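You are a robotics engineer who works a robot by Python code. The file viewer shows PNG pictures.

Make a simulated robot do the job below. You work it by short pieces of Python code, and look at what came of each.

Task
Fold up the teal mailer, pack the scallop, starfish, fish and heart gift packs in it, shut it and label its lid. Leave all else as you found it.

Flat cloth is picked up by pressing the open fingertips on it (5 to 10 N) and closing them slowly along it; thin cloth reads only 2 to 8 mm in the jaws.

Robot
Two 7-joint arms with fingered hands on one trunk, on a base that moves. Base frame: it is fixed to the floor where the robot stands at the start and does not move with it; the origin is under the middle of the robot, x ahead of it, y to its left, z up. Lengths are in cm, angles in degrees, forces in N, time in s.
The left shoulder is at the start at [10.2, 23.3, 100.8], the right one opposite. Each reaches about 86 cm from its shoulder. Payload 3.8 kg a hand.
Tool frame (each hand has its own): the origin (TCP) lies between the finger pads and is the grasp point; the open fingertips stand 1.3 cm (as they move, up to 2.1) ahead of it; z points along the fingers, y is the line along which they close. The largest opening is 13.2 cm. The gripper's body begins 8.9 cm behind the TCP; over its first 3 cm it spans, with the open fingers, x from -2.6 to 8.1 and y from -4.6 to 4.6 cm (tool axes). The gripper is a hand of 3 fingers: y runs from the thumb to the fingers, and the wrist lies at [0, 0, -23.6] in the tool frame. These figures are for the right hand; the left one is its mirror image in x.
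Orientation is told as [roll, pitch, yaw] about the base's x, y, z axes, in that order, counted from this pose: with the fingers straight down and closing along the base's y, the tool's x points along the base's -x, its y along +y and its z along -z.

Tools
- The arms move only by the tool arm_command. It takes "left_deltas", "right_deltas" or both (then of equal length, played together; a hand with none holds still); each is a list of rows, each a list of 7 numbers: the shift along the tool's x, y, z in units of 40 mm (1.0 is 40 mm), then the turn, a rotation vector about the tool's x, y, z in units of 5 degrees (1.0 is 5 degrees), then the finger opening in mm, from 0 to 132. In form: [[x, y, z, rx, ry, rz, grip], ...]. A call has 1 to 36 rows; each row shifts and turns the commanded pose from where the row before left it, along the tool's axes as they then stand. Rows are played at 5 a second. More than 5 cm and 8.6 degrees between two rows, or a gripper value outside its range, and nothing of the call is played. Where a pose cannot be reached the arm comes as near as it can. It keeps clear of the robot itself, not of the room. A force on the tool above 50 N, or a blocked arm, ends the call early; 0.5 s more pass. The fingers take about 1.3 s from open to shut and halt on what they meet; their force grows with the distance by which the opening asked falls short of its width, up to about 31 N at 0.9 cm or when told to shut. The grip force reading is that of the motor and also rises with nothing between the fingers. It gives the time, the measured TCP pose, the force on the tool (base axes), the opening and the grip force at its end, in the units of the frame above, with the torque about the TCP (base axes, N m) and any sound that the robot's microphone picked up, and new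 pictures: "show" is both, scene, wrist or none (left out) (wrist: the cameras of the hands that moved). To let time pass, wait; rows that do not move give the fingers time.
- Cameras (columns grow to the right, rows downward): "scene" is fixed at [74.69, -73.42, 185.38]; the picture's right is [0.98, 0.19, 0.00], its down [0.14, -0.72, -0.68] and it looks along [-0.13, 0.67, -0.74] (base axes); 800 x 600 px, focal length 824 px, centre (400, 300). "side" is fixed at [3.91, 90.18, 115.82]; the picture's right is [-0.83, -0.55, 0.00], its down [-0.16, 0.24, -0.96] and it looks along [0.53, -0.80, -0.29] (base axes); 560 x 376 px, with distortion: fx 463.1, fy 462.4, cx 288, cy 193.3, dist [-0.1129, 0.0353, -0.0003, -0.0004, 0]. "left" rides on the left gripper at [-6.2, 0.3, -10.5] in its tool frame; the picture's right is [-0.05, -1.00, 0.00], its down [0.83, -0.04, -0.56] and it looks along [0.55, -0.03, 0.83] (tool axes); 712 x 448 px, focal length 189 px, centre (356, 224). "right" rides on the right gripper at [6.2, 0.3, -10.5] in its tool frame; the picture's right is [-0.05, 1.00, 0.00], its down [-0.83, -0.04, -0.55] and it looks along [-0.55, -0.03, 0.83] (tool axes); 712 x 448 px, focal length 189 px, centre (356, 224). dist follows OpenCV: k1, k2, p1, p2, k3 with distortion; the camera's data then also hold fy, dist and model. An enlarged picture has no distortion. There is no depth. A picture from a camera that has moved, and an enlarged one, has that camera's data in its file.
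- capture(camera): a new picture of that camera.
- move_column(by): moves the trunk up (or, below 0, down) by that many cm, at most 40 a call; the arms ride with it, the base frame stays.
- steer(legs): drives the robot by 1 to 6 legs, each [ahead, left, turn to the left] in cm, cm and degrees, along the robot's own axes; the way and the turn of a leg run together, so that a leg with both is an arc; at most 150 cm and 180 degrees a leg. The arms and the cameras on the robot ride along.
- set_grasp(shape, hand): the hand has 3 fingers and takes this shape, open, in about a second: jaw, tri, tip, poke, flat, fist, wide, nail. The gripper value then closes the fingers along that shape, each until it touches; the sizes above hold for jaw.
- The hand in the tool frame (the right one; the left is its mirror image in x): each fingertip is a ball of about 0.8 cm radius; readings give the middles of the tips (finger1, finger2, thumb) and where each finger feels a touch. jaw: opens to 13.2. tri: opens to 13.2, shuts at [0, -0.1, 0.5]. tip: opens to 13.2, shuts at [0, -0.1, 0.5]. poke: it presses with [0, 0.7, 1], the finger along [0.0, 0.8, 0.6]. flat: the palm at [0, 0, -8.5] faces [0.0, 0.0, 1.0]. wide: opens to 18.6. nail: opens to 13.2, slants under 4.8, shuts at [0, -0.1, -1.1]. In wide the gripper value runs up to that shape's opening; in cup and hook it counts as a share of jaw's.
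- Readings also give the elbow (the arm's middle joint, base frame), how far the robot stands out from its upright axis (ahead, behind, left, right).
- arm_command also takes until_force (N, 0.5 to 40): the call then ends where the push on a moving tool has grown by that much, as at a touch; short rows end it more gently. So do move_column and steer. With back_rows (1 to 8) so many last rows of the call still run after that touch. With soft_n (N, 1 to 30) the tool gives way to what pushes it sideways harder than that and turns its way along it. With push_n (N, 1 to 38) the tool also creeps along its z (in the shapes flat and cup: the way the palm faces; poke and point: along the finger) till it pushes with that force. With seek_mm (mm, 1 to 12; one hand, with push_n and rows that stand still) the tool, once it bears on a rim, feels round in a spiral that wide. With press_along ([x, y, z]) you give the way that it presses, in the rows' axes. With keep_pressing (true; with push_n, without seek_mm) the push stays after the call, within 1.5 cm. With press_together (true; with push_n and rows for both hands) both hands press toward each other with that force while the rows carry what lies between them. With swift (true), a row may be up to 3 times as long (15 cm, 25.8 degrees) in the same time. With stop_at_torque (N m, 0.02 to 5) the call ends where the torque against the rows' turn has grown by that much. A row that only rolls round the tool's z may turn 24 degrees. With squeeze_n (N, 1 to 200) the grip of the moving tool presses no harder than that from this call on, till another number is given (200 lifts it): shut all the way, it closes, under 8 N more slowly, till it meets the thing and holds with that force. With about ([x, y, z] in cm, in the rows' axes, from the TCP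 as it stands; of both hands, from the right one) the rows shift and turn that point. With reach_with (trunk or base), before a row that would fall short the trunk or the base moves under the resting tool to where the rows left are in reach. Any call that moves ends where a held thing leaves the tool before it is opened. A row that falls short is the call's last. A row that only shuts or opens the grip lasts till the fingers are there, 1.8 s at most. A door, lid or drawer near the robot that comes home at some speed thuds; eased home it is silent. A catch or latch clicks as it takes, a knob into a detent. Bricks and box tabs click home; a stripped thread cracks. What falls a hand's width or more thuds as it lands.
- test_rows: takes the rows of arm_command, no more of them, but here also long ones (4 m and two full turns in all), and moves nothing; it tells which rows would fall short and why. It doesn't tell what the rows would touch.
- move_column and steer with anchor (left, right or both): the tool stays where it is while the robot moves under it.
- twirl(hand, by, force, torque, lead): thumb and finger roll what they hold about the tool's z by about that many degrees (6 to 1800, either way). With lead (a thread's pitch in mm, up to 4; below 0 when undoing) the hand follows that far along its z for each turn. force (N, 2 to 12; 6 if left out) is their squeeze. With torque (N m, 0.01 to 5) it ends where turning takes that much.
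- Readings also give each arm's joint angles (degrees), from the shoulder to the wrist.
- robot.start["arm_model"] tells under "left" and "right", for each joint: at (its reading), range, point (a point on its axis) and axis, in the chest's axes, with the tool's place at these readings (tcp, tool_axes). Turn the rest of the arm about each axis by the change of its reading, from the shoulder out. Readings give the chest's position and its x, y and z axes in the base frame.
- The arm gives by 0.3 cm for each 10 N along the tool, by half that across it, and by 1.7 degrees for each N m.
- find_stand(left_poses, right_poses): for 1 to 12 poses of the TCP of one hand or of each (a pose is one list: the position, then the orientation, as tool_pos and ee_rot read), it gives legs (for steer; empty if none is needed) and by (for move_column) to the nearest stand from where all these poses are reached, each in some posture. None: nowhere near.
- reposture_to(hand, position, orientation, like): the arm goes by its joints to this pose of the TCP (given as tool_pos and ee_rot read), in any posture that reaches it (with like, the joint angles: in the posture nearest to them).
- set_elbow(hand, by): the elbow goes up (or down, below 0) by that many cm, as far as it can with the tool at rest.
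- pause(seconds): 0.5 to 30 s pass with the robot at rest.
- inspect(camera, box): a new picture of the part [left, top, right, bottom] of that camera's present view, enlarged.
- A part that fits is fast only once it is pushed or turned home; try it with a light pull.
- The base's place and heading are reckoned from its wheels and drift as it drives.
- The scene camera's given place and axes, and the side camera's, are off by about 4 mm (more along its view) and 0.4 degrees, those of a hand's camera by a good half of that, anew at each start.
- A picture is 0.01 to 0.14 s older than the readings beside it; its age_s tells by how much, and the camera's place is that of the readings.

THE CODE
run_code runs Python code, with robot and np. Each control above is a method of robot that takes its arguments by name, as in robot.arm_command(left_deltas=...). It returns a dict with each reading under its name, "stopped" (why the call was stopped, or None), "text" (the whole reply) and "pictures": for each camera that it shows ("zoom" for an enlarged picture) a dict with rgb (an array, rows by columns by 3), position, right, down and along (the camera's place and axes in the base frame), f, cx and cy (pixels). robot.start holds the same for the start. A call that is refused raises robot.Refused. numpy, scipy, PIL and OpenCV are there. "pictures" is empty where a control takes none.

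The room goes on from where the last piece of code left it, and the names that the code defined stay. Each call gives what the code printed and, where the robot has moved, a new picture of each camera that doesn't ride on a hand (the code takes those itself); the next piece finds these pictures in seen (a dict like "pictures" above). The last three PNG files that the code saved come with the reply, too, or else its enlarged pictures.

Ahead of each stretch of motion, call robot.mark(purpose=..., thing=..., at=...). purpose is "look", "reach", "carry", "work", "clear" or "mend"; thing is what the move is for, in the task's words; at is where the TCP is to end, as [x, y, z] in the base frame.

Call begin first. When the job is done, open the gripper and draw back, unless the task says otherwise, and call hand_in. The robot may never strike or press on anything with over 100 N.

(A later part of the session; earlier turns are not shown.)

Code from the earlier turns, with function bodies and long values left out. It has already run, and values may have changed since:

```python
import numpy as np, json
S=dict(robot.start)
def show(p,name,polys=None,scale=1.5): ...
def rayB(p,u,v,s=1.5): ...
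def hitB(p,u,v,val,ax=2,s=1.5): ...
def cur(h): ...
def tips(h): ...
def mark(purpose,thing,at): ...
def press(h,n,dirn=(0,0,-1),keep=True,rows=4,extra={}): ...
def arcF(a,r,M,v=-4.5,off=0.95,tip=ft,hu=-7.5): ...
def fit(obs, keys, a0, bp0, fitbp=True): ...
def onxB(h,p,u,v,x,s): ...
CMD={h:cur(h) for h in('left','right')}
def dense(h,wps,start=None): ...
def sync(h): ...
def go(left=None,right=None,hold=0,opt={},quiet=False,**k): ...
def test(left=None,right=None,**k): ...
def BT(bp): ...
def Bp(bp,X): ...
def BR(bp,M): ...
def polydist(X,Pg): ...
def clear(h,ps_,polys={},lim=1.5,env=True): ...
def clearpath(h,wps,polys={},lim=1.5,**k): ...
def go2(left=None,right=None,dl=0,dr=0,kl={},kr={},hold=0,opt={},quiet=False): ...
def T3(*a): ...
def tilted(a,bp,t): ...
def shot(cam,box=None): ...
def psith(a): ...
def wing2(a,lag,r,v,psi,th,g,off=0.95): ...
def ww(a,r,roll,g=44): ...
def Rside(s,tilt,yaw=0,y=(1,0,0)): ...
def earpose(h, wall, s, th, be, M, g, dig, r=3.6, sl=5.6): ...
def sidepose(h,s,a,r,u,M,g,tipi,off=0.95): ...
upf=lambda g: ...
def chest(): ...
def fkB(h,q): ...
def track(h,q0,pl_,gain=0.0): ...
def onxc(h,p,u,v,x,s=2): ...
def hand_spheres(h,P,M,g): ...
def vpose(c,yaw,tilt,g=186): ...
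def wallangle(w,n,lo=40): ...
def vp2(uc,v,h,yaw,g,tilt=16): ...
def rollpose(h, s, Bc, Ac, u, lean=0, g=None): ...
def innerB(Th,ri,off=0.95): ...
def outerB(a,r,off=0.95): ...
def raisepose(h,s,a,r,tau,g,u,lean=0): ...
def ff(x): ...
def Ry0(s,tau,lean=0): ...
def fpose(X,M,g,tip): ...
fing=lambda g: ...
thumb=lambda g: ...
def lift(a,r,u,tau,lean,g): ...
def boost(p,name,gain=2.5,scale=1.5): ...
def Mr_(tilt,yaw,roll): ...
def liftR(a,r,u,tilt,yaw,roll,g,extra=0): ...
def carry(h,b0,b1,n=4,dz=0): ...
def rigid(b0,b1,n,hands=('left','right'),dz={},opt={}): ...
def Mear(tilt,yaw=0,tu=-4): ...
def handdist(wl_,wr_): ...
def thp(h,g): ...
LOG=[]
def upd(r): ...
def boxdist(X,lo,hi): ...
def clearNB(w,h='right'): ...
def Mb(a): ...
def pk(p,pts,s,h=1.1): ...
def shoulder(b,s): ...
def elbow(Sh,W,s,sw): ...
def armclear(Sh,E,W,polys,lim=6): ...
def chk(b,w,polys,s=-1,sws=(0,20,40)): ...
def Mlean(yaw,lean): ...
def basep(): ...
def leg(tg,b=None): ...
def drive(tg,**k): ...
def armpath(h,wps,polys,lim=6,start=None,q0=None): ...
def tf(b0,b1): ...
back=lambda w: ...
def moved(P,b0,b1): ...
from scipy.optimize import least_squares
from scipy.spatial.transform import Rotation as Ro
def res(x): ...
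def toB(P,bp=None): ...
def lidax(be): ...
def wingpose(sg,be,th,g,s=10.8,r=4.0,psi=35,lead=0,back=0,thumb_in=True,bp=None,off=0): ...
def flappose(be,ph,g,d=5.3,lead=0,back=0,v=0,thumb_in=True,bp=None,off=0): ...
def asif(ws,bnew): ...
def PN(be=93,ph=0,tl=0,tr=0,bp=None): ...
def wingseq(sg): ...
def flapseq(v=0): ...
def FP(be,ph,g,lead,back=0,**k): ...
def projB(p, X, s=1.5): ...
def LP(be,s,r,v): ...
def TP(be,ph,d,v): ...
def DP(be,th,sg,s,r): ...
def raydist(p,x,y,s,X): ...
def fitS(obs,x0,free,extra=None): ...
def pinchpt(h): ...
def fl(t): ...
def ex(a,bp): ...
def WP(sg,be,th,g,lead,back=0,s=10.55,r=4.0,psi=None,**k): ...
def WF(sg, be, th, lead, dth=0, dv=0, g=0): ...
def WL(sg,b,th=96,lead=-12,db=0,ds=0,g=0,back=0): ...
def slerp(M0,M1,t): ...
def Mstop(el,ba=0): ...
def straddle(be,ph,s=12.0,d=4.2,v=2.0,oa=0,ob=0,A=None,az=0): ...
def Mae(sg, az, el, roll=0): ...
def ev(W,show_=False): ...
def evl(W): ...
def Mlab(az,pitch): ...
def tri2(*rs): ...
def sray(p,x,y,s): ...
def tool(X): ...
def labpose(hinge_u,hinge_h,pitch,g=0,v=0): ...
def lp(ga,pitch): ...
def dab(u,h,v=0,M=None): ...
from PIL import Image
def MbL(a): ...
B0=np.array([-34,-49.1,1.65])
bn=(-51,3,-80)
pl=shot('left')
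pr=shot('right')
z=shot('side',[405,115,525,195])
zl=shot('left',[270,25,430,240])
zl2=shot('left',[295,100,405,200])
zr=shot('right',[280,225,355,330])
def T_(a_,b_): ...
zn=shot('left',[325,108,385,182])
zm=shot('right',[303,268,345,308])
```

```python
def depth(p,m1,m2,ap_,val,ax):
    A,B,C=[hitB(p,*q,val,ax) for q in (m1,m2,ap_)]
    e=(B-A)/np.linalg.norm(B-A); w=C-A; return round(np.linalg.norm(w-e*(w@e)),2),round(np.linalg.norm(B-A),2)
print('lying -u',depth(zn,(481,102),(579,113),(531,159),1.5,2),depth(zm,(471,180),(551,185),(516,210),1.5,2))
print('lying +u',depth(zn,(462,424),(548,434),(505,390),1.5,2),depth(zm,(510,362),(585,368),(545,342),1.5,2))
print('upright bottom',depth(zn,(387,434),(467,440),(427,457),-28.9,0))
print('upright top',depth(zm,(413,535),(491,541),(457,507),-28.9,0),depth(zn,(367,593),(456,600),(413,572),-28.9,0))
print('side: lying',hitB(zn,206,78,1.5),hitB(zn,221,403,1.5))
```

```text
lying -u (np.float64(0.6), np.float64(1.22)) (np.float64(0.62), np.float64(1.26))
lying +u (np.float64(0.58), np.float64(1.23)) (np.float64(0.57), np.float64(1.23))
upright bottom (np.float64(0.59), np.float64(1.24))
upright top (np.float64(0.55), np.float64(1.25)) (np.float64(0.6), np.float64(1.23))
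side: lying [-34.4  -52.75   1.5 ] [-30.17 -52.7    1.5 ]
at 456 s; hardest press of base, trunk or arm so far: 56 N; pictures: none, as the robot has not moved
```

```python
import os,glob,time
fs=sorted(glob.glob('*.png')+glob.glob('/tmp/*.png'),key=os.path.getmtime)
print(os.getcwd(),[(f,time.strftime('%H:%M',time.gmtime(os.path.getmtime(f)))) for f in fs])
print(len(LOG),type(LOG[0]))
for i,l in enumerate(LOG):
    t=l if isinstance(l,str) else str(l)
    if 'lean' in t or 'press of base' in t and i<3: print(i,t[:300].replace('\n',' | '))
pics=[(k,v.get('position') if isinstance(v,dict) else None) for k,v in globals().items() if isinstance(v,dict) and 'rgb' in v]
print(pics)
```

```text
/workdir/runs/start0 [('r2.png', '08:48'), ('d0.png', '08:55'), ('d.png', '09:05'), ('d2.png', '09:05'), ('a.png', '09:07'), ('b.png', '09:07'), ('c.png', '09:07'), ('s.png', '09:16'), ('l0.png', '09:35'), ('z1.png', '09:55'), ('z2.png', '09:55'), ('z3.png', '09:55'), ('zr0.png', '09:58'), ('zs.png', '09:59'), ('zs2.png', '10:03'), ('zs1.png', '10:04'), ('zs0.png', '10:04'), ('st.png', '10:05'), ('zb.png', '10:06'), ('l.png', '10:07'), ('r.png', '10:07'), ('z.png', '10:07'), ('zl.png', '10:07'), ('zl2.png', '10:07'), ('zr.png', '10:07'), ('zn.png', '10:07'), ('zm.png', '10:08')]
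100 <class 'str'>
0 time: 215.2 | left_tool_pos: [50.41, 10.14, 87.46] | left_ee_rot: [0.3, 3.3, 169.1] | left_ft_force: [1.5, -0.8, 8.2] | left_mean force: [1.35, -0.79, 9.05] | left_still pressing with: 9 | left_wrist_torque: [-0.07, 0.05, -0.05] | left_opening: 1.05 | left_finger_force: 31.1 | left_shape: jaw | left_fingertips: [[-1.13
1 time: 234.6 | left_tool_pos: [50.38, 10.1, 87.46] | left_ee_rot: [0.0, 3.0, 169.0] | left_ft_force: [-1.4, -0.1, 9.2] | left_still pressing with: 9 | left_wrist_torque: [-0.04, 0.07, -0.05] | left_opening: 1.03 | left_finger_force: 30.7 | left_shape: jaw | left_fingertips: [[-1.13, 1.09, 0.38], [1.26, 1.04, 0.38], [-
2 time: 237.7 | left_tool_pos: [50.35, 10.09, 86.87] | left_ee_rot: [0.0, 2.9, 169.3] | left_ft_force: [0.0, 0.0, -0.4] | left_wrist_torque: [-0.01, 0.01, -0.03] | left_opening: 2.96 | left_finger_force: 0.0 | left_shape: jaw | left_fingertips: [[-1.2, 2.18, 0.51], [1.16, 2.25, 0.54], [0.0, -2.44, 0.38]] | left_joint a
[('p', array([42.56, 15.1 , 95.55])), ('pr', array([ -9.98, -58.32, 114.8 ])), ('z', array([  3.91,  90.18, 115.82])), ('ps', array([ 74.69, -73.42, 185.38])), ('pl', array([ 22.  , -66.86, 106.44])), ('pA', array([ 42.16,  14.99, 104.8 ])), ('pC', array([  3.91,  90.18, 115.82])), ('psC', array([ 74.69, -73.42, 185.38])), ('ps1', array([ 74.69, -73.42, 185.38])), ('ps0', array([ 74.69, -73.42, 185.38])), ('pS', array([  3.91,  90.18, 115.82])), ('zl', array([ 22.  , -66.86, 106.44])), ('zr', array([ -9.98, -58.32, 114.8 ])), ('zs', array([ 74.69, -73.42, 185.38])), ('zd', array([  3.91,  90.18, 115.82])), ('zr2', array([ 48.24, -25.71,  95.91])), ('zd_before', array([  3.91,  90.18, 115.82])), ('sd', array([  3.91,  90.18, 115.82])), ('z1', array([  3.91,  90.18, 115.82])), ('z2', array([ 74.69, -73.42, 185.38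])), ('z3', array([ 43.02,   6.97, 100.94])), ('zb', array([ 74.69, -73.42, 185.38])), ('zs2', array([  3.91,  90.18, 115.82])), ('zl2', array([ 22.  , -66.86, 106.44])), ('zn', array([ 22.  , -66.86, 106.44])), ('zm', array([ -9.98, -58.32, 114.8 ]))]
at 456 s; hardest press of base, trunk or arm so far: 56 N; pictures: none, as the robot has not moved
```

```python
ims=[]
for k in ('zd_before','zd','sd','pC','pS'):
    v=globals()[k]; im=v['rgb']; print(k,im.shape,round(v['f']),v['cx'],v['cy'])
    if v['f']<500: im=im[120:195,405:520]
    ims.append(Image.fromarray(np.ascontiguousarray(im)).resize((560,376),Image.BICUBIC))
W_=Image.new('RGB',(1680,752))
for i,im in enumerate(ims): W_.paste(im,((i%3)*560,(i//3)*376))
W_.save('cmp.png')
for i in (0,1,2,3):
    t=LOG[i]; print(i,[l for l in t.split('\n') if l.startswith(('time','right_elbow','right_tool_pos','robot x','hardest','stops'))])
```

```text
zd_before (375, 560, 3) 1867 -430.3 368.0
zd (375, 560, 3) 1867 -430.3 368.0
sd (375, 560, 3) 437 270.4 193.0
pC (375, 560, 3) 1908 -19.7 180.5
pS (375, 560, 3) 1677 -378.1 350.1
0 ['time: 215.2', 'right_tool_pos: [47.42, -11.25, 91.13]', 'right_elbow: [47.0, -40.79, 110.35]', 'robot x, y, heading: [2.75, -18.37, 11.1]', 'hardest press of base, trunk or arm so far: 56 N', 'stops so far: 1']
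1 ['time: 234.6', 'right_tool_pos: [47.16, -11.83, 94.17]', 'right_elbow: [47.06, -41.01, 112.54]', 'robot x, y, heading: [2.75, -18.37, 11.1]', 'hardest press of base, trunk or arm so far: 56 N', 'stops so far: 1']
2 ['time: 237.7', 'right_tool_pos: [47.34, -11.65, 94.06]', 'right_elbow: [46.96, -40.98, 112.73]', 'robot x, y, heading: [2.75, -18.37, 11.1]', 'hardest press of base, trunk or arm so far: 56 N', 'stops so far: 1']
3 ['time: 241.5', 'right_tool_pos: [54.28, -41.41, 97.86]', 'right_elbow: [31.89, -66.77, 117.73]', 'robot x, y, heading: [2.75, -18.37, 11.1]', 'hardest press of base, trunk or arm so far: 56 N', 'stops so far: 1']
at 456 s; hardest press of base, trunk or arm so far: 56 N; pictures: cmp.png
```

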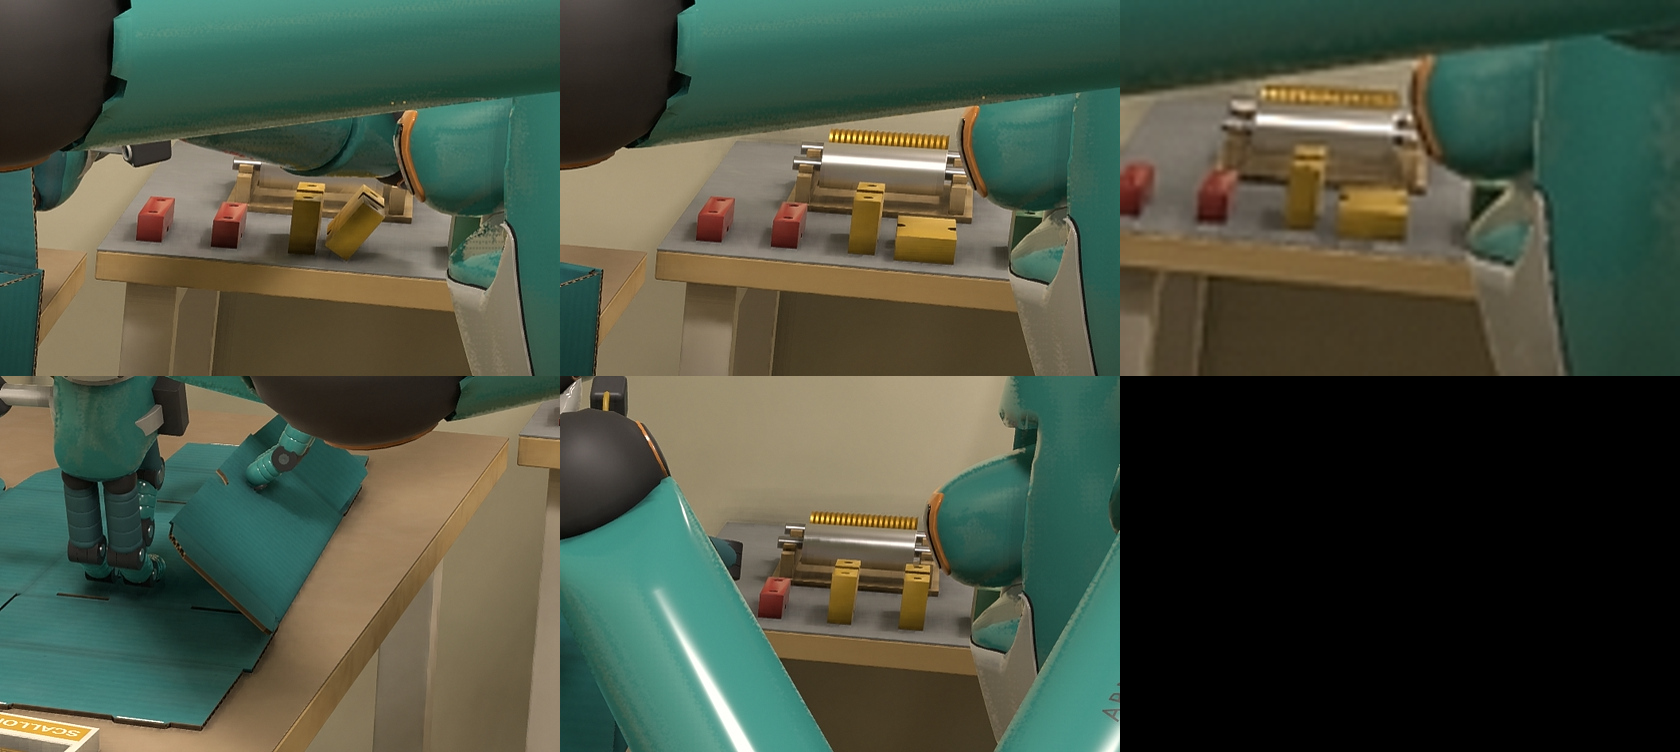

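View /workdir/runs/start0/d0.png

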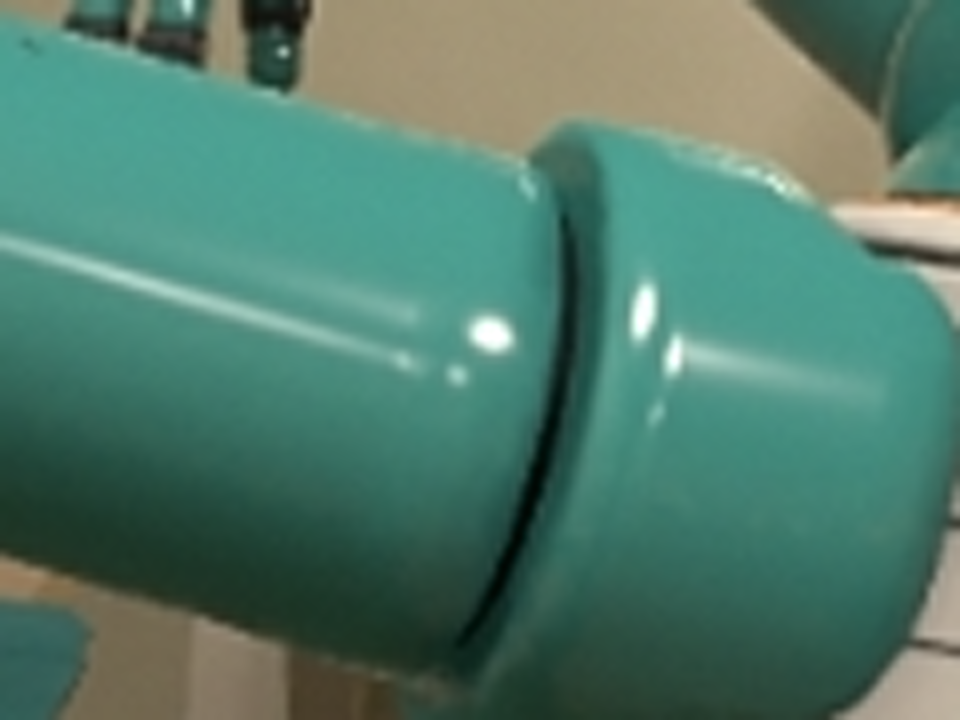

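```python
NB={'red1':([-17.3,-53.9,-0.4],[-15.3,-45.9,1.8]),'red2':([-23.15,-53.9,-0.4],[-21.15,-45.9,1.8]),'y1':([-28.9,-53.9,-0.4],[-26.95,-45.9,3.8]),
    'g':([-46.3,-53.9,-0.4],[-38.5,-45.8,3.5]),'roll':([-39,-80,-0.4],[-20,-59.5,8]),'top':([-100,-90,-3],[-12.5,-41.3,-0.38])}
for xy in [(190,194),(268,468)]: print('stand',hitB(zl,*xy,0.2))
for xy in [(430,506),(583,519)]: print('red2 bottom',hitB(zl,*xy,-0.38))
def BPose(c,a,g):
    M=MbL(a); return (np.array(c)-M@np.array([0,-0.08,0.47]),M,g)
A0_,A1_=-21,63
C0=np.array([-32.9,-48.8,0.95]); C1=np.array([-33.72+0.35,-49.87,2.3])
b_pre=BPose(C0+[-1,0,5],A0_,102); b_g=BPose(C0,A0_,100); b_c=BPose(C0,A0_,78)
b_up=BPose(C0+[-0.3,-0.3,3.2],A0_+6,78); b_mid=BPose([-33.5,-49.6,7],20,78); b_ab=BPose(C1+[0,0,3.3],A1_,78); b_s=BPose(C1,A1_,78); b_o=BPose(C1,A1_,98); b_out=BPose(C1+[1.5,0,8],A1_-10,98)
for n_,w_ in [('pre',b_pre),('g',b_g),('c',b_c),('mid',b_mid),('above',b_ab),('set',b_s),('open',b_o)]: print(n_,clearNB(w_,'left'))
W=[b_pre,b_g,b_up,b_mid,b_ab,b_s,b_out]
q0l=np.array(S['left_joint angles'],float); Q,E=evl(W); print(Q[-3].round(0),Q.max(0).round(0),E[-3].round(0),E[:,2].min())
test(left=W); armpath('left',W,PN(-2,90,89,89))
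```

```text
stand [-35.91 -61.16   0.2 ]
stand [-24.95 -61.26   0.2 ]
red2 bottom [-23.08 -53.76  -0.38]
red2 bottom [-23.14 -45.77  -0.38]
pre {}
g {'y1': (2.2, 'f2tip'), 'g': (2.3, 'f1m'), 'top': (0.1, 'f1tip')}
c {'y1': (2.1, 'f2tip'), 'g': (2.2, 'f1m'), 'top': (0.1, 'f1tip')}
mid {}
above {'y1': (2.1, 'f2m')}
set {'red2': (1.6, 'conn'), 'y1': (0.1, 'f2p'), 'top': (0.8, 'f2tip')}
open {'red2': (1.6, 'conn'), 'y1': (0.2, 'f2p'), 'top': (0.8, 'f2tip')}
[ 86.  51. -73.  65. 149. -66.  -5.] [134.  58. -72.  82. 150. -61.  56.] [ -5. -22.  22.] 22.05086369336506
12 rows: ['every row is in reach']
left arm {'blocks': (4.3, 27, '12/14')} | last q [ 98.  58. -76.  74. 145. -66.   8.] elbow [ -3. -22.  29.] min elbow h 22 qmin [  86.   26. -110.   65.  104.  -86.   -5.] qmax [134.  58. -73.  82. 150. -61.  56.]
at 456 s; hardest press of base, trunk or arm so far: 56 N; pictures: scene, side
```

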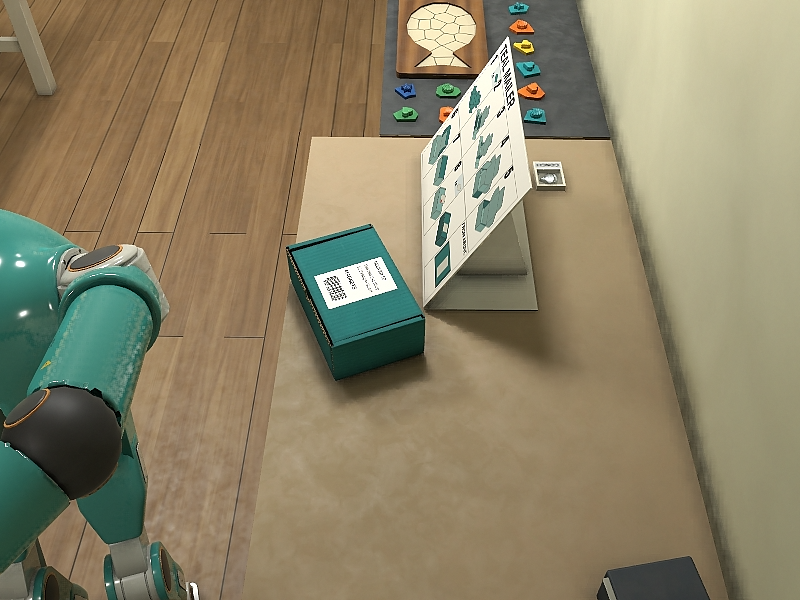

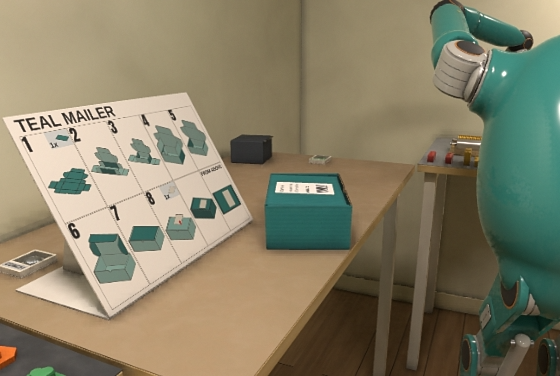

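```python
for a1,cu,cv in [(57,-34.5,-49.9),(55,-34.5,-49.9),(55,-34.2,-50.1),(57,-34.8,-50.2),(53,-34.2,-50.0)]:
    print(a1,cu,cv,clearNB(BPose([cu,cv,2.35],a1,78),'left'),clearNB(BPose([cu,cv,2.35],a1,96),'left'))
for a0 in (-22,-25,-28): 
    w_=BPose([-32.95,-48.8,1.0],a0,80); print(a0,clearNB(w_,'left'),[(w_[0]+w_[1]@np.array([x,4.8,0.5])).round(2) for x in (-1.2,1.2)])
```

```text
57 -34.5 -49.9 {'y1': (0.6, 'f2p'), 'top': (0.9, 'f2tip')} {'y1': (0.7, 'f2p'), 'top': (0.9, 'f2tip')}
55 -34.5 -49.9 {'y1': (0.8, 'f2p'), 'top': (0.9, 'f2tip')} {'y1': (0.8, 'f2p'), 'top': (0.9, 'f2tip')}
55 -34.2 -50.1 {'y1': (0.9, 'f2p'), 'roll': (2.4, 'f1p'), 'top': (0.9, 'f2tip')} {'y1': (1.0, 'f2p'), 'roll': (2.3, 'f1p'), 'top': (0.9, 'f2tip')}
57 -34.8 -50.2 {'y1': (0.8, 'f2p'), 'g': (2.4, 'f1tip'), 'roll': (2.3, 'f1p'), 'top': (0.9, 'f2tip')} {'y1': (0.9, 'f2p'), 'roll': (2.2, 'f1p'), 'top': (0.9, 'f2tip')}
53 -34.2 -50.0 {'y1': (1.0, 'f2p'), 'top': (1.0, 'f2tip')} {'y1': (1.1, 'f2p'), 'roll': (2.4, 'f1p'), 'top': (1.0, 'f2tip')}
-22 {'y1': (2.1, 'f2tip'), 'g': (2.2, 'f1m'), 'top': (0.1, 'f1tip')} [array([-34.05, -53.68,   0.52]), array([-31.83, -53.68,   1.42])]
-25 {'y1': (2.2, 'f2tip'), 'g': (1.9, 'f1m'), 'top': (0.1, 'f1tip')} [array([-34.02, -53.68,   0.47]), array([-31.85, -53.68,   1.48])]
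-28 {'y1': (2.2, 'f2tip'), 'g': (1.7, 'f1m'), 'top': (0.0, 'f1tip')} [array([-34.  , -53.68,   0.41]), array([-31.88, -53.68,   1.54])]
at 456 s; hardest press of base, trunk or arm so far: 56 N; pictures: none, as the robot has not moved
```

```python
A0_,A1_=-22,55
C0=np.array([-32.9,-48.8,1.0]); C1=np.array([-34.3,-50.05,2.46])
b_pre=BPose(C0+[-0.3,0,3],A0_,104); b_g=BPose(C0,A0_,102)
mark('mend','yellow block knocked over on the neighbouring table',b_g[0])
r=go(left=[b_pre],step=2.5,quiet=True); err=cur('left')[0]-b_pre[0]; print(err,tips('left'))
zl=shot('left',[250,110,460,260]); show(zl,'zl0.png',None,1.5)
b_g=(b_g[0]-err*[1,1,0.7],b_g[1],102)
r=go(left=[b_g],step=0.7,opt=dict(until_force=3))
print(tips('left'))
zl=shot('left',[250,110,460,260]); show(zl,'zl.png',None,1.5)
```

```text
[-0.14  0.02 -0.16] [[-34.37 -54.81   3.33]
 [-32.19 -54.82   4.05]
 [-33.4  -42.78   3.93]]
>> stopped: stopped in row 5 (left hand): the force on the tool changed by as much as was asked; the commanded pose now lies on the row's line, as far along as the tool got
left 5 rows; off by [-0.11  0.09  0.28] 0.2 deg
stopped: stopped in row 5 (left hand): the force on the tool changed by as much as was asked; the commanded pose now lies on the row's line, as far along as the tool got
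   left joints allow a turn about the tool's z of: [230.0, -130.0]
   hardest press of base, trunk or arm so far: 56 N
   stops so far: 1
   stopped in row 5 (left hand): the force on the tool changed by as much as was asked; the commanded pose now lies on the row's line, as far along as the tool got
left [-33.05 -48.81   1.83] z [ 0.37  0.   -0.93] y [ 0. -1. -0.] F [-0.99  0.7   0.1 ] T [ 0.    0.02 -0.03] open 10.26 gf 0.1 q [ 126   26 -111   76  102  -79   57] elb [-22.31 -30.47  36.72]
right [-66.34 -36.53  22.22] z [-0.01 -0.13 -0.99] y [-0.02  0.99 -0.13] F [-0.14 -0.18  0.6 ] T [ 0.02 -0.01  0.  ] open 5.88 gf 0.0 q [141  95 -89 137 115 -90 -98] elb [-95.45 -27.79  43.83]
[[-33.9  -54.76   0.89]
 [-31.75 -54.7    1.62]
 [-32.94 -42.84   1.53]]
at 460 s; hardest press of base, trunk or arm so far: 56 N; pictures: scene, side, zl0.png, zl.png
```

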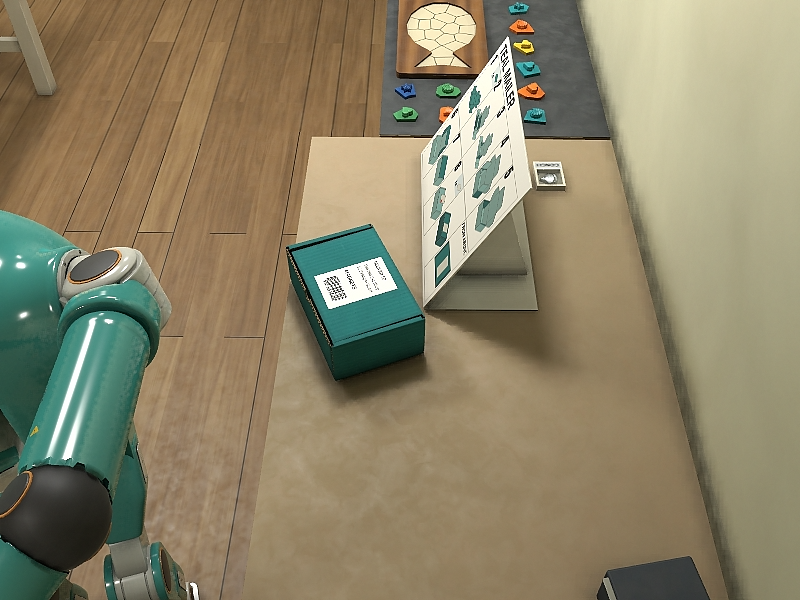

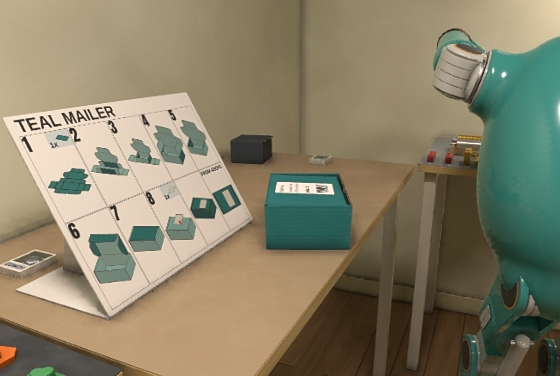

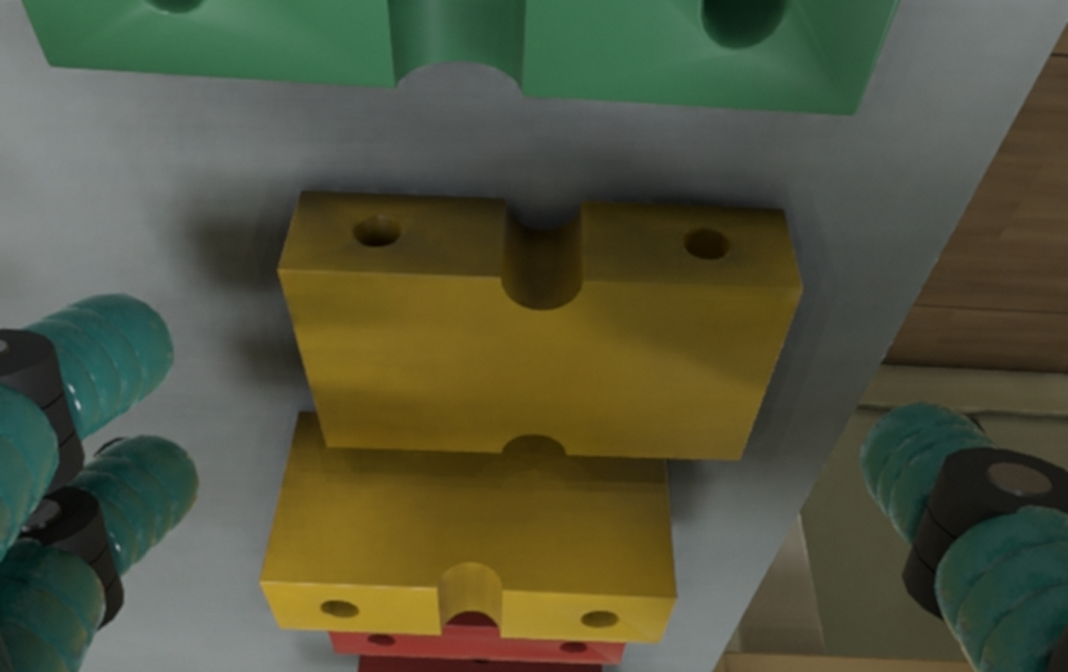

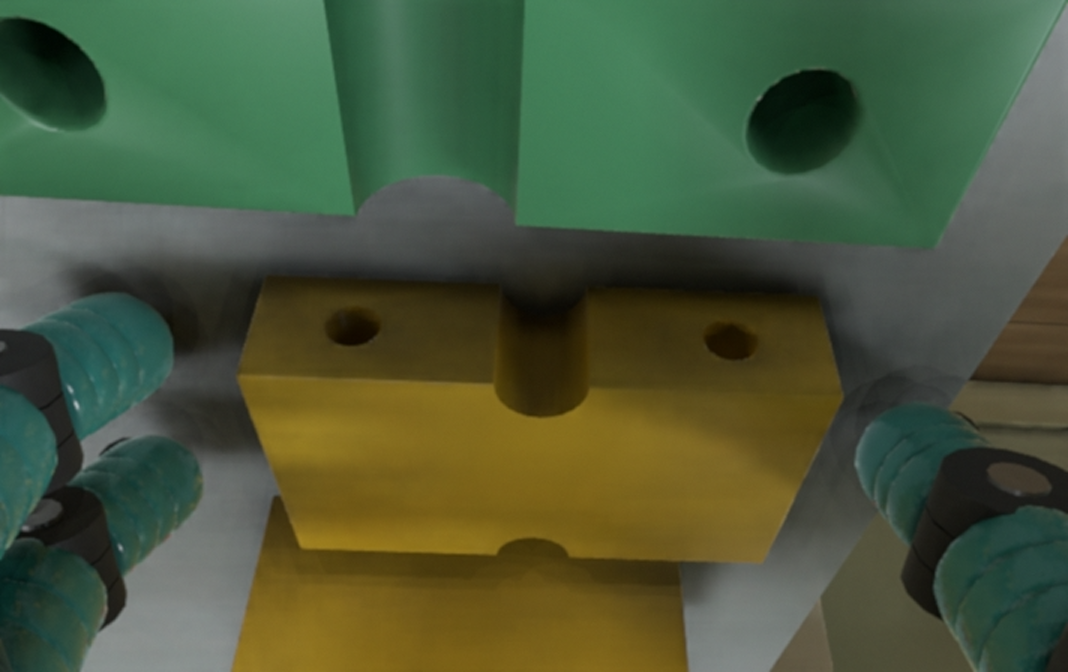

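```python
P0,M0=CMD['left']
r=go(left=[(P0+[0,0,0.03],M0,66)],hold=2,opt=dict(squeeze_n=14))
print(tips('left'))
Cg=pinchpt('left'); print(Cg)
if r['left_finger_force']>6 and 7.3<r['left_opening']<8.2:
    b_up=BPose(Cg+[-0.3,-0.3,3.0],A0_+4,66)
    r=go(left=[b_up],step=1.0,opt=dict(until_force=8))
zl=shot('left',[250,110,460,260]); show(zl,'zl.png',None,1.5)
zr=shot('right',[280,225,355,330]); show(zr,'zr.png',None,1.5)
```

```text
left 4 rows; off by [-0.06  0.01  0.04] 0.0 deg
stopped: None
   left_mean force: [0.01, 0.76, 0.04]
   left_touch: [[-1.17, 3.83, 0.49], [1.01, 3.89, 0.43], [-0.02, -4.05, 0.4]]
   right_mean force: [-0.23, 0.01, 0.45]
   left joints allow a turn about the tool's z of: [230.0, -130.0]
   hardest press of base, trunk or arm so far: 56 N
   stops so far: 1
left [-33.11 -48.8    1.9 ] z [ 0.37  0.   -0.93] y [ 0. -1. -0.] F [ 0.55 -0.31 -0.1 ] T [-0.07  0.01 -0.03] open 7.36 gf 13.8 q [ 126   26 -111   76  102  -80   57] elb [-22.22 -30.19  36.68]
right [-66.33 -36.53  22.23] z [-0.01 -0.13 -0.99] y [-0.02  0.99 -0.13] F [ 0.88 -0.17  0.3 ] T [-0.   -0.01 -0.02] open 5.88 gf 0.1 q [141  95 -89 137 115 -90 -98] elb [-95.45 -27.79  43.83]
[[-33.96 -53.37   0.97]
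 [-31.83 -53.19   1.87]
 [-33.   -44.09   1.52]]
[-32.95 -48.68   1.47]
left 4 rows; off by [ 0.04 -0.11 -0.19] 0.4 deg
stopped: None
   left_touch: [[-1.17, 3.9, 0.51], [1.06, 3.95, 0.54], [0.01, -4.04, 0.42]]
   left joints allow a turn about the tool's z of: [220.0, -120.0]
   hardest press of base, trunk or arm so far: 56 N
   stops so far: 1
left [-33.35 -49.18   4.73] z [ 0.31 -0.01 -0.95] y [-0. -1.  0.] F [-0.55  0.31 -2.4 ] T [-0.01  0.   -0.04] open 7.36 gf 13.9 q [ 128   30 -108   78  104  -80   55] elb [-20.58 -29.74  38.49]
right [-66.32 -36.54  22.24] z [-0.01 -0.13 -0.99] y [-0.02  0.99 -0.13] F [-0.65  0.33  0.  ] T [0.02 0.01 0.02] open 5.88 gf 0.1 q [141  95 -89 137 115 -90 -98] elb [-95.45 -27.79  43.83]
at 464 s; hardest press of base, trunk or arm so far: 56 N; pictures: scene, side, zl.png, zr.png
```

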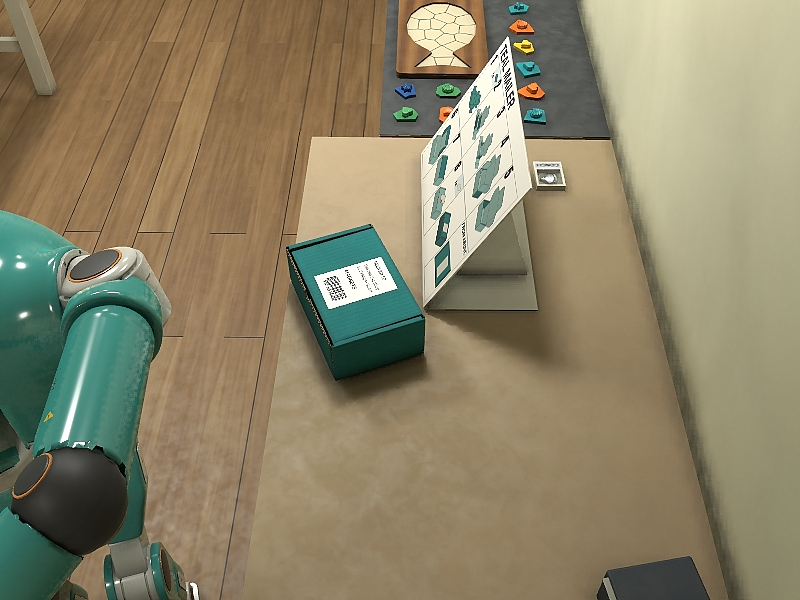

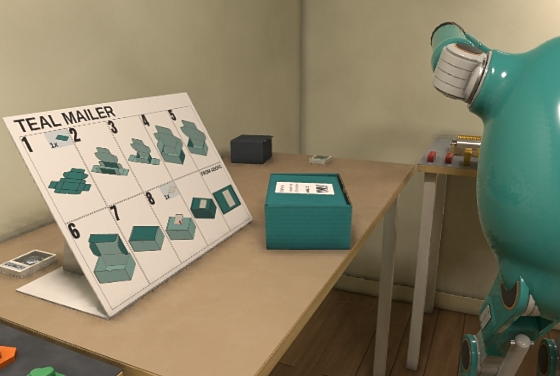

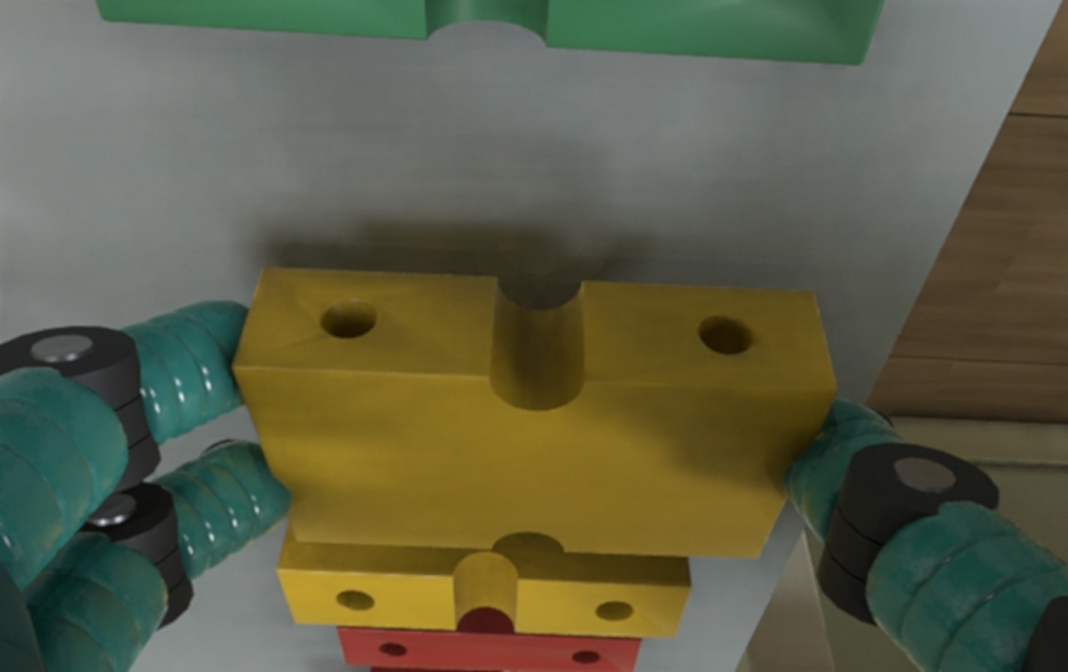

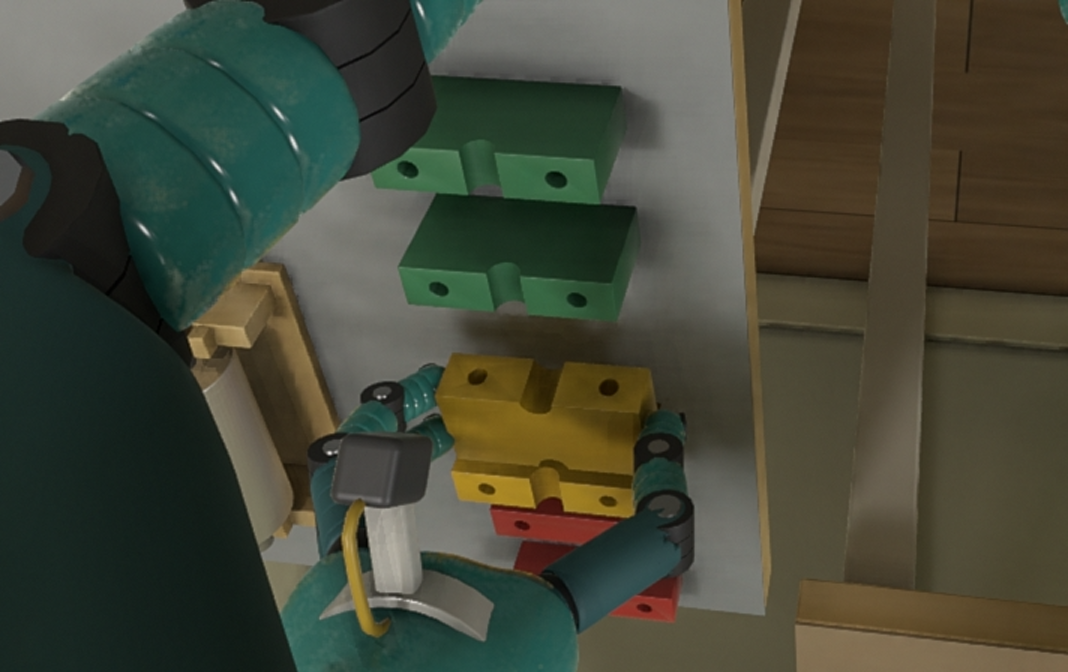

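```python
C1=np.array([-34.25,-49.95,2.9])
W=[BPose([-33.8,-49.5,5.3],15,66),BPose(C1+[0,0,2.0],A1_,66)]
test(left=W+[BPose(C1,A1_,66)])
r=go(left=W,step=2,deg=6)
print(pinchpt('left'))
zl=shot('left',[250,110,460,260]); show(zl,'zl.png',None,1.5)
zr=shot('right',[280,225,355,330]); show(zr,'zr.png',None,1.5)
pl=shot('left'); show(pl,'l.png',None)
```

```text
7 rows: ['every row is in reach']
left 13 rows; off by [-0.13  0.07 -0.09] 0.4 deg
stopped: None
   left_touch: [[-1.14, 3.87, 0.45], [1.22, 3.83, 0.51], [-0.05, -4.11, 0.38]]
   left joints allow a turn about the tool's z of: [190.0, -180.0]
   hardest press of base, trunk or arm so far: 56 N
   stops so far: 1
left [-33.99 -49.96   5.08] z [-0.82  0.   -0.57] y [-0. -1.  0.] F [ 0.77 -0.25 -2.  ] T [-0.01 -0.05  0.01] open 7.35 gf 14.4 q [ 91  53 -73  73 142 -62   5] elb [ -4.38 -22.46  24.37]
right [-66.33 -36.55  22.24] z [-0.   -0.13 -0.99] y [-0.02  0.99 -0.13] F [-1.41  0.07 -0.2 ] T [ 0.    0.   -0.01] open 5.88 gf 0.1 q [141  95 -89 137 115 -90 -98] elb [-95.78 -27.66  43.77]
[-34.37 -49.85   4.82]
at 467 s; hardest press of base, trunk or arm so far: 56 N; pictures: scene, side, zl.png, zr.png, l.png
```

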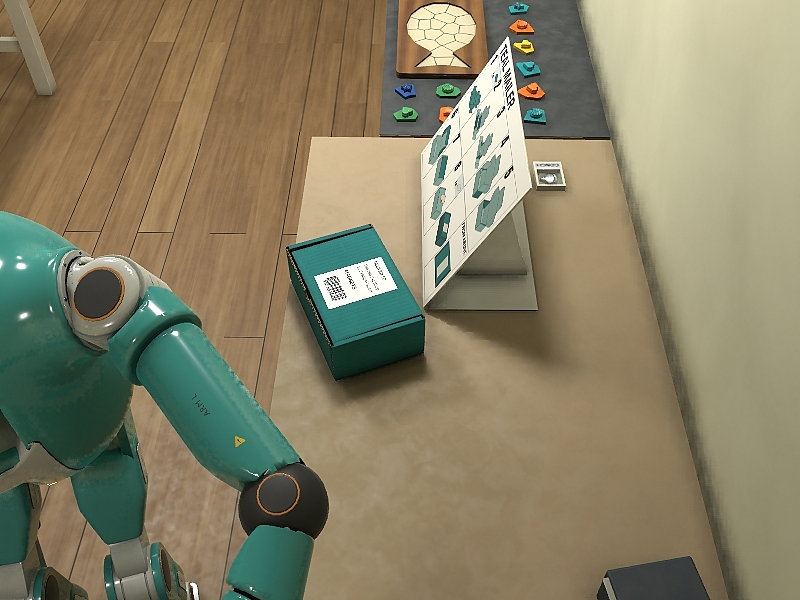

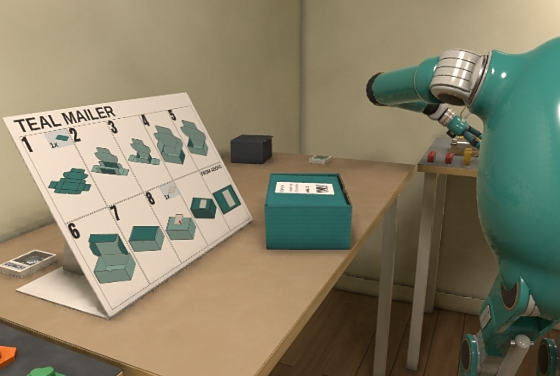

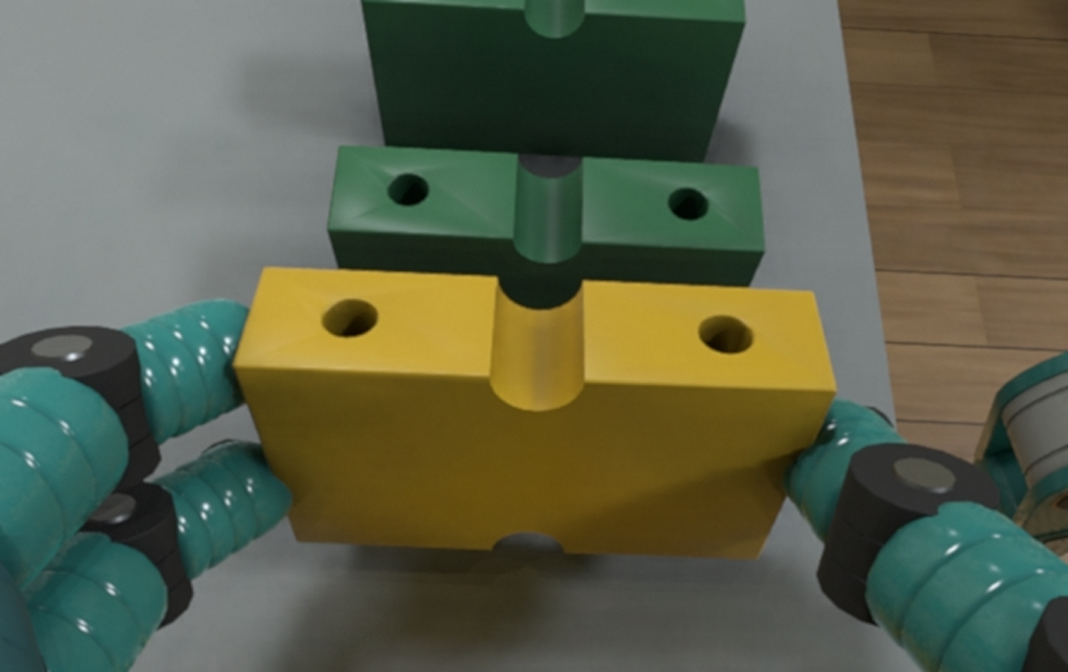

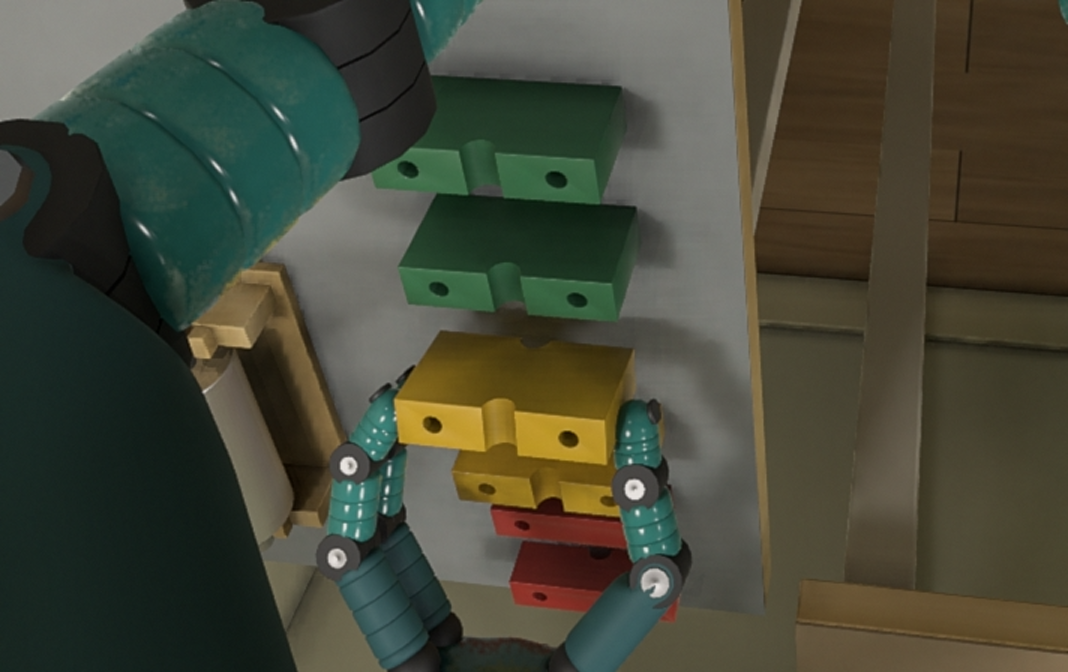

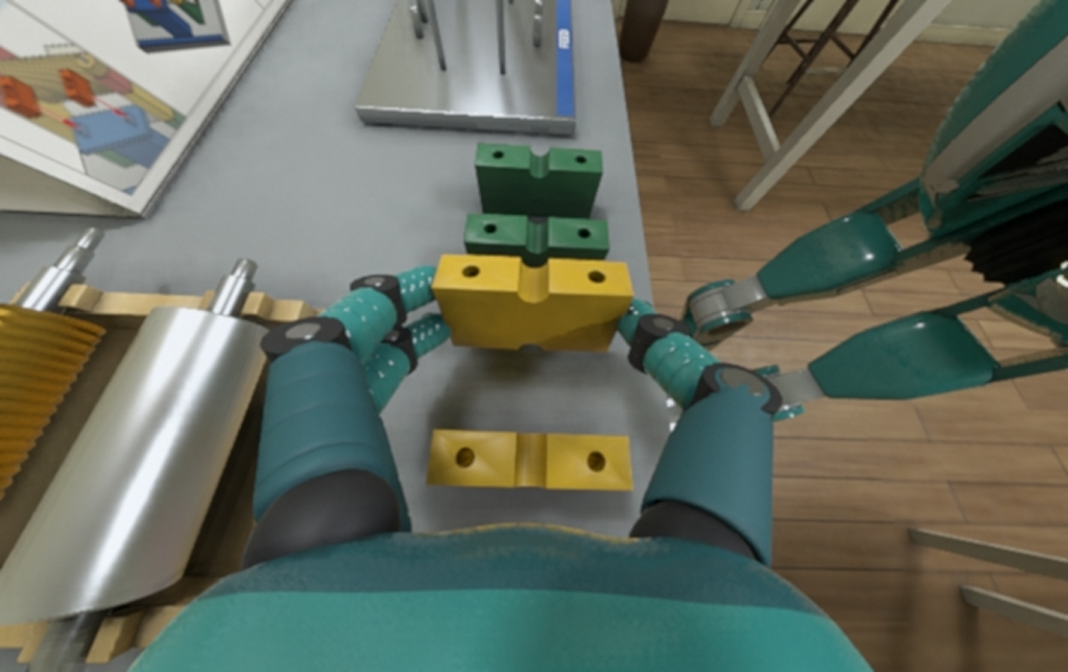

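```python
def T2_(a_,b_): return tri2(rayB(zl,*a_,1.5),rayB(zr,*b_,1.5))
for n_,a_,b_ in [('top -u far',(263,267),(394,397)),('top -u near',(814,292),(603,419)),('top +u far',(233,366),(400,443)),('top +u near',(837,391),(609,465))]: print(n_,*T2_(a_,b_))
obj=np.array([(-0.95,-3.98,4.2),(-0.95,3.98,4.2),(0.95,-3.98,4.2),(0.95,3.98,4.2),(0.95,-3.98,0),(0.95,3.98,0),(-0.95,-3.98,0),(-0.95,3.98,0)])
ob=[(zl,263,267,0),(zl,814,292,1),(zl,233,366,2),(zl,837,391,3),(zl,297,541,4),(zl,758,558,5),(zr,394,397,0),(zr,603,419,1),(zr,400,443,2),(zr,609,465,3),(zr,440,332,6),(zr,634,349,7)]
def res(x):
    X=Ro.from_rotvec(x[:3]).apply(obj)+x[3:]
    return np.concatenate([raydist(p_,a_,b_,1.5,X[i]) for p_,a_,b_,i in ob])
s=least_squares(res,[0,0,0,-34,-50,2]); print(np.degrees(s.x[:3]),s.x[3:],np.abs(s.fun).max())
```

```text
top -u far [-36.38 -53.98   5.94] [0.06, 0.06]
top -u near [-36.34 -46.06   6.03] [0.02, 0.02]
top +u far [-34.43 -53.95   6.46] [0.06, 0.06]
top +u near [-34.42 -46.01   6.5 ] [0.09, 0.09]
[  0.44 -14.12  -0.12] [-34.37 -49.97   2.16] 0.1088458713924787
at 467 s; hardest press of base, trunk or arm so far: 56 N; pictures: none, as the robot has not moved
```

```python
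P0,M0=CMD['left']
mark('mend','yellow block knocked over on the neighbouring table',P0+[0.1,0,-2])
r=go(left=[(P0+[0.15,0,-2.7],M0,66)],step=0.3,opt=dict(until_force=2.5))
print(pinchpt('left'),r.get('left_touch'))
zr=shot('right',[280,225,355,330]); show(zr,'zr0.png',None,1.5)
```

```text
>> stopped: stopped in row 10 (left hand): the force on the tool changed by as much as was asked; the commanded pose now lies on the row's line, as far along as the tool got
left 10 rows; off by [-0.1   0.01  0.42] 0.3 deg
stopped: stopped in row 10 (left hand): the force on the tool changed by as much as was asked; the commanded pose now lies on the row's line, as far along as the tool got
   left_touch: [[-1.26, 3.88, 0.52], [1.11, 3.89, 0.49], [-0.04, -4.05, 0.34]]
   left joints allow a turn about the tool's z of: [190.0, -180.0]
   hardest press of base, trunk or arm so far: 56 N
   stops so far: 1
   stopped in row 10 (left hand): the force on the tool changed by as much as was asked; the commanded pose now lies on the row's line, as far along as the tool got
left [-33.82 -50.02   2.89] z [-0.82 -0.   -0.57] y [-0. -1.  0.] F [-0.88 -0.34 -0.3 ] T [-0.06 -0.02  0.05] open 7.37 gf 14.3 q [ 89  52 -74  70 142 -62   3] elb [ -4.99 -22.55  23.61]
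right [-66.33 -36.54  22.22] z [-0.01 -0.13 -0.99] y [-0.02  0.99 -0.13] F [ 0.14 -0.84 -0.6 ] T [0.02 0.02 0.02] open 5.88 gf 0.1 q [141  95 -89 137 115 -90 -98] elb [-95.6  -27.56  43.72]
[-34.2  -49.86   2.64] [[-1.26, 3.88, 0.52], [1.11, 3.89, 0.49], [-0.04, -4.05, 0.34]]
at 469 s; hardest press of base, trunk or arm so far: 56 N; pictures: scene, side, zr0.png
```

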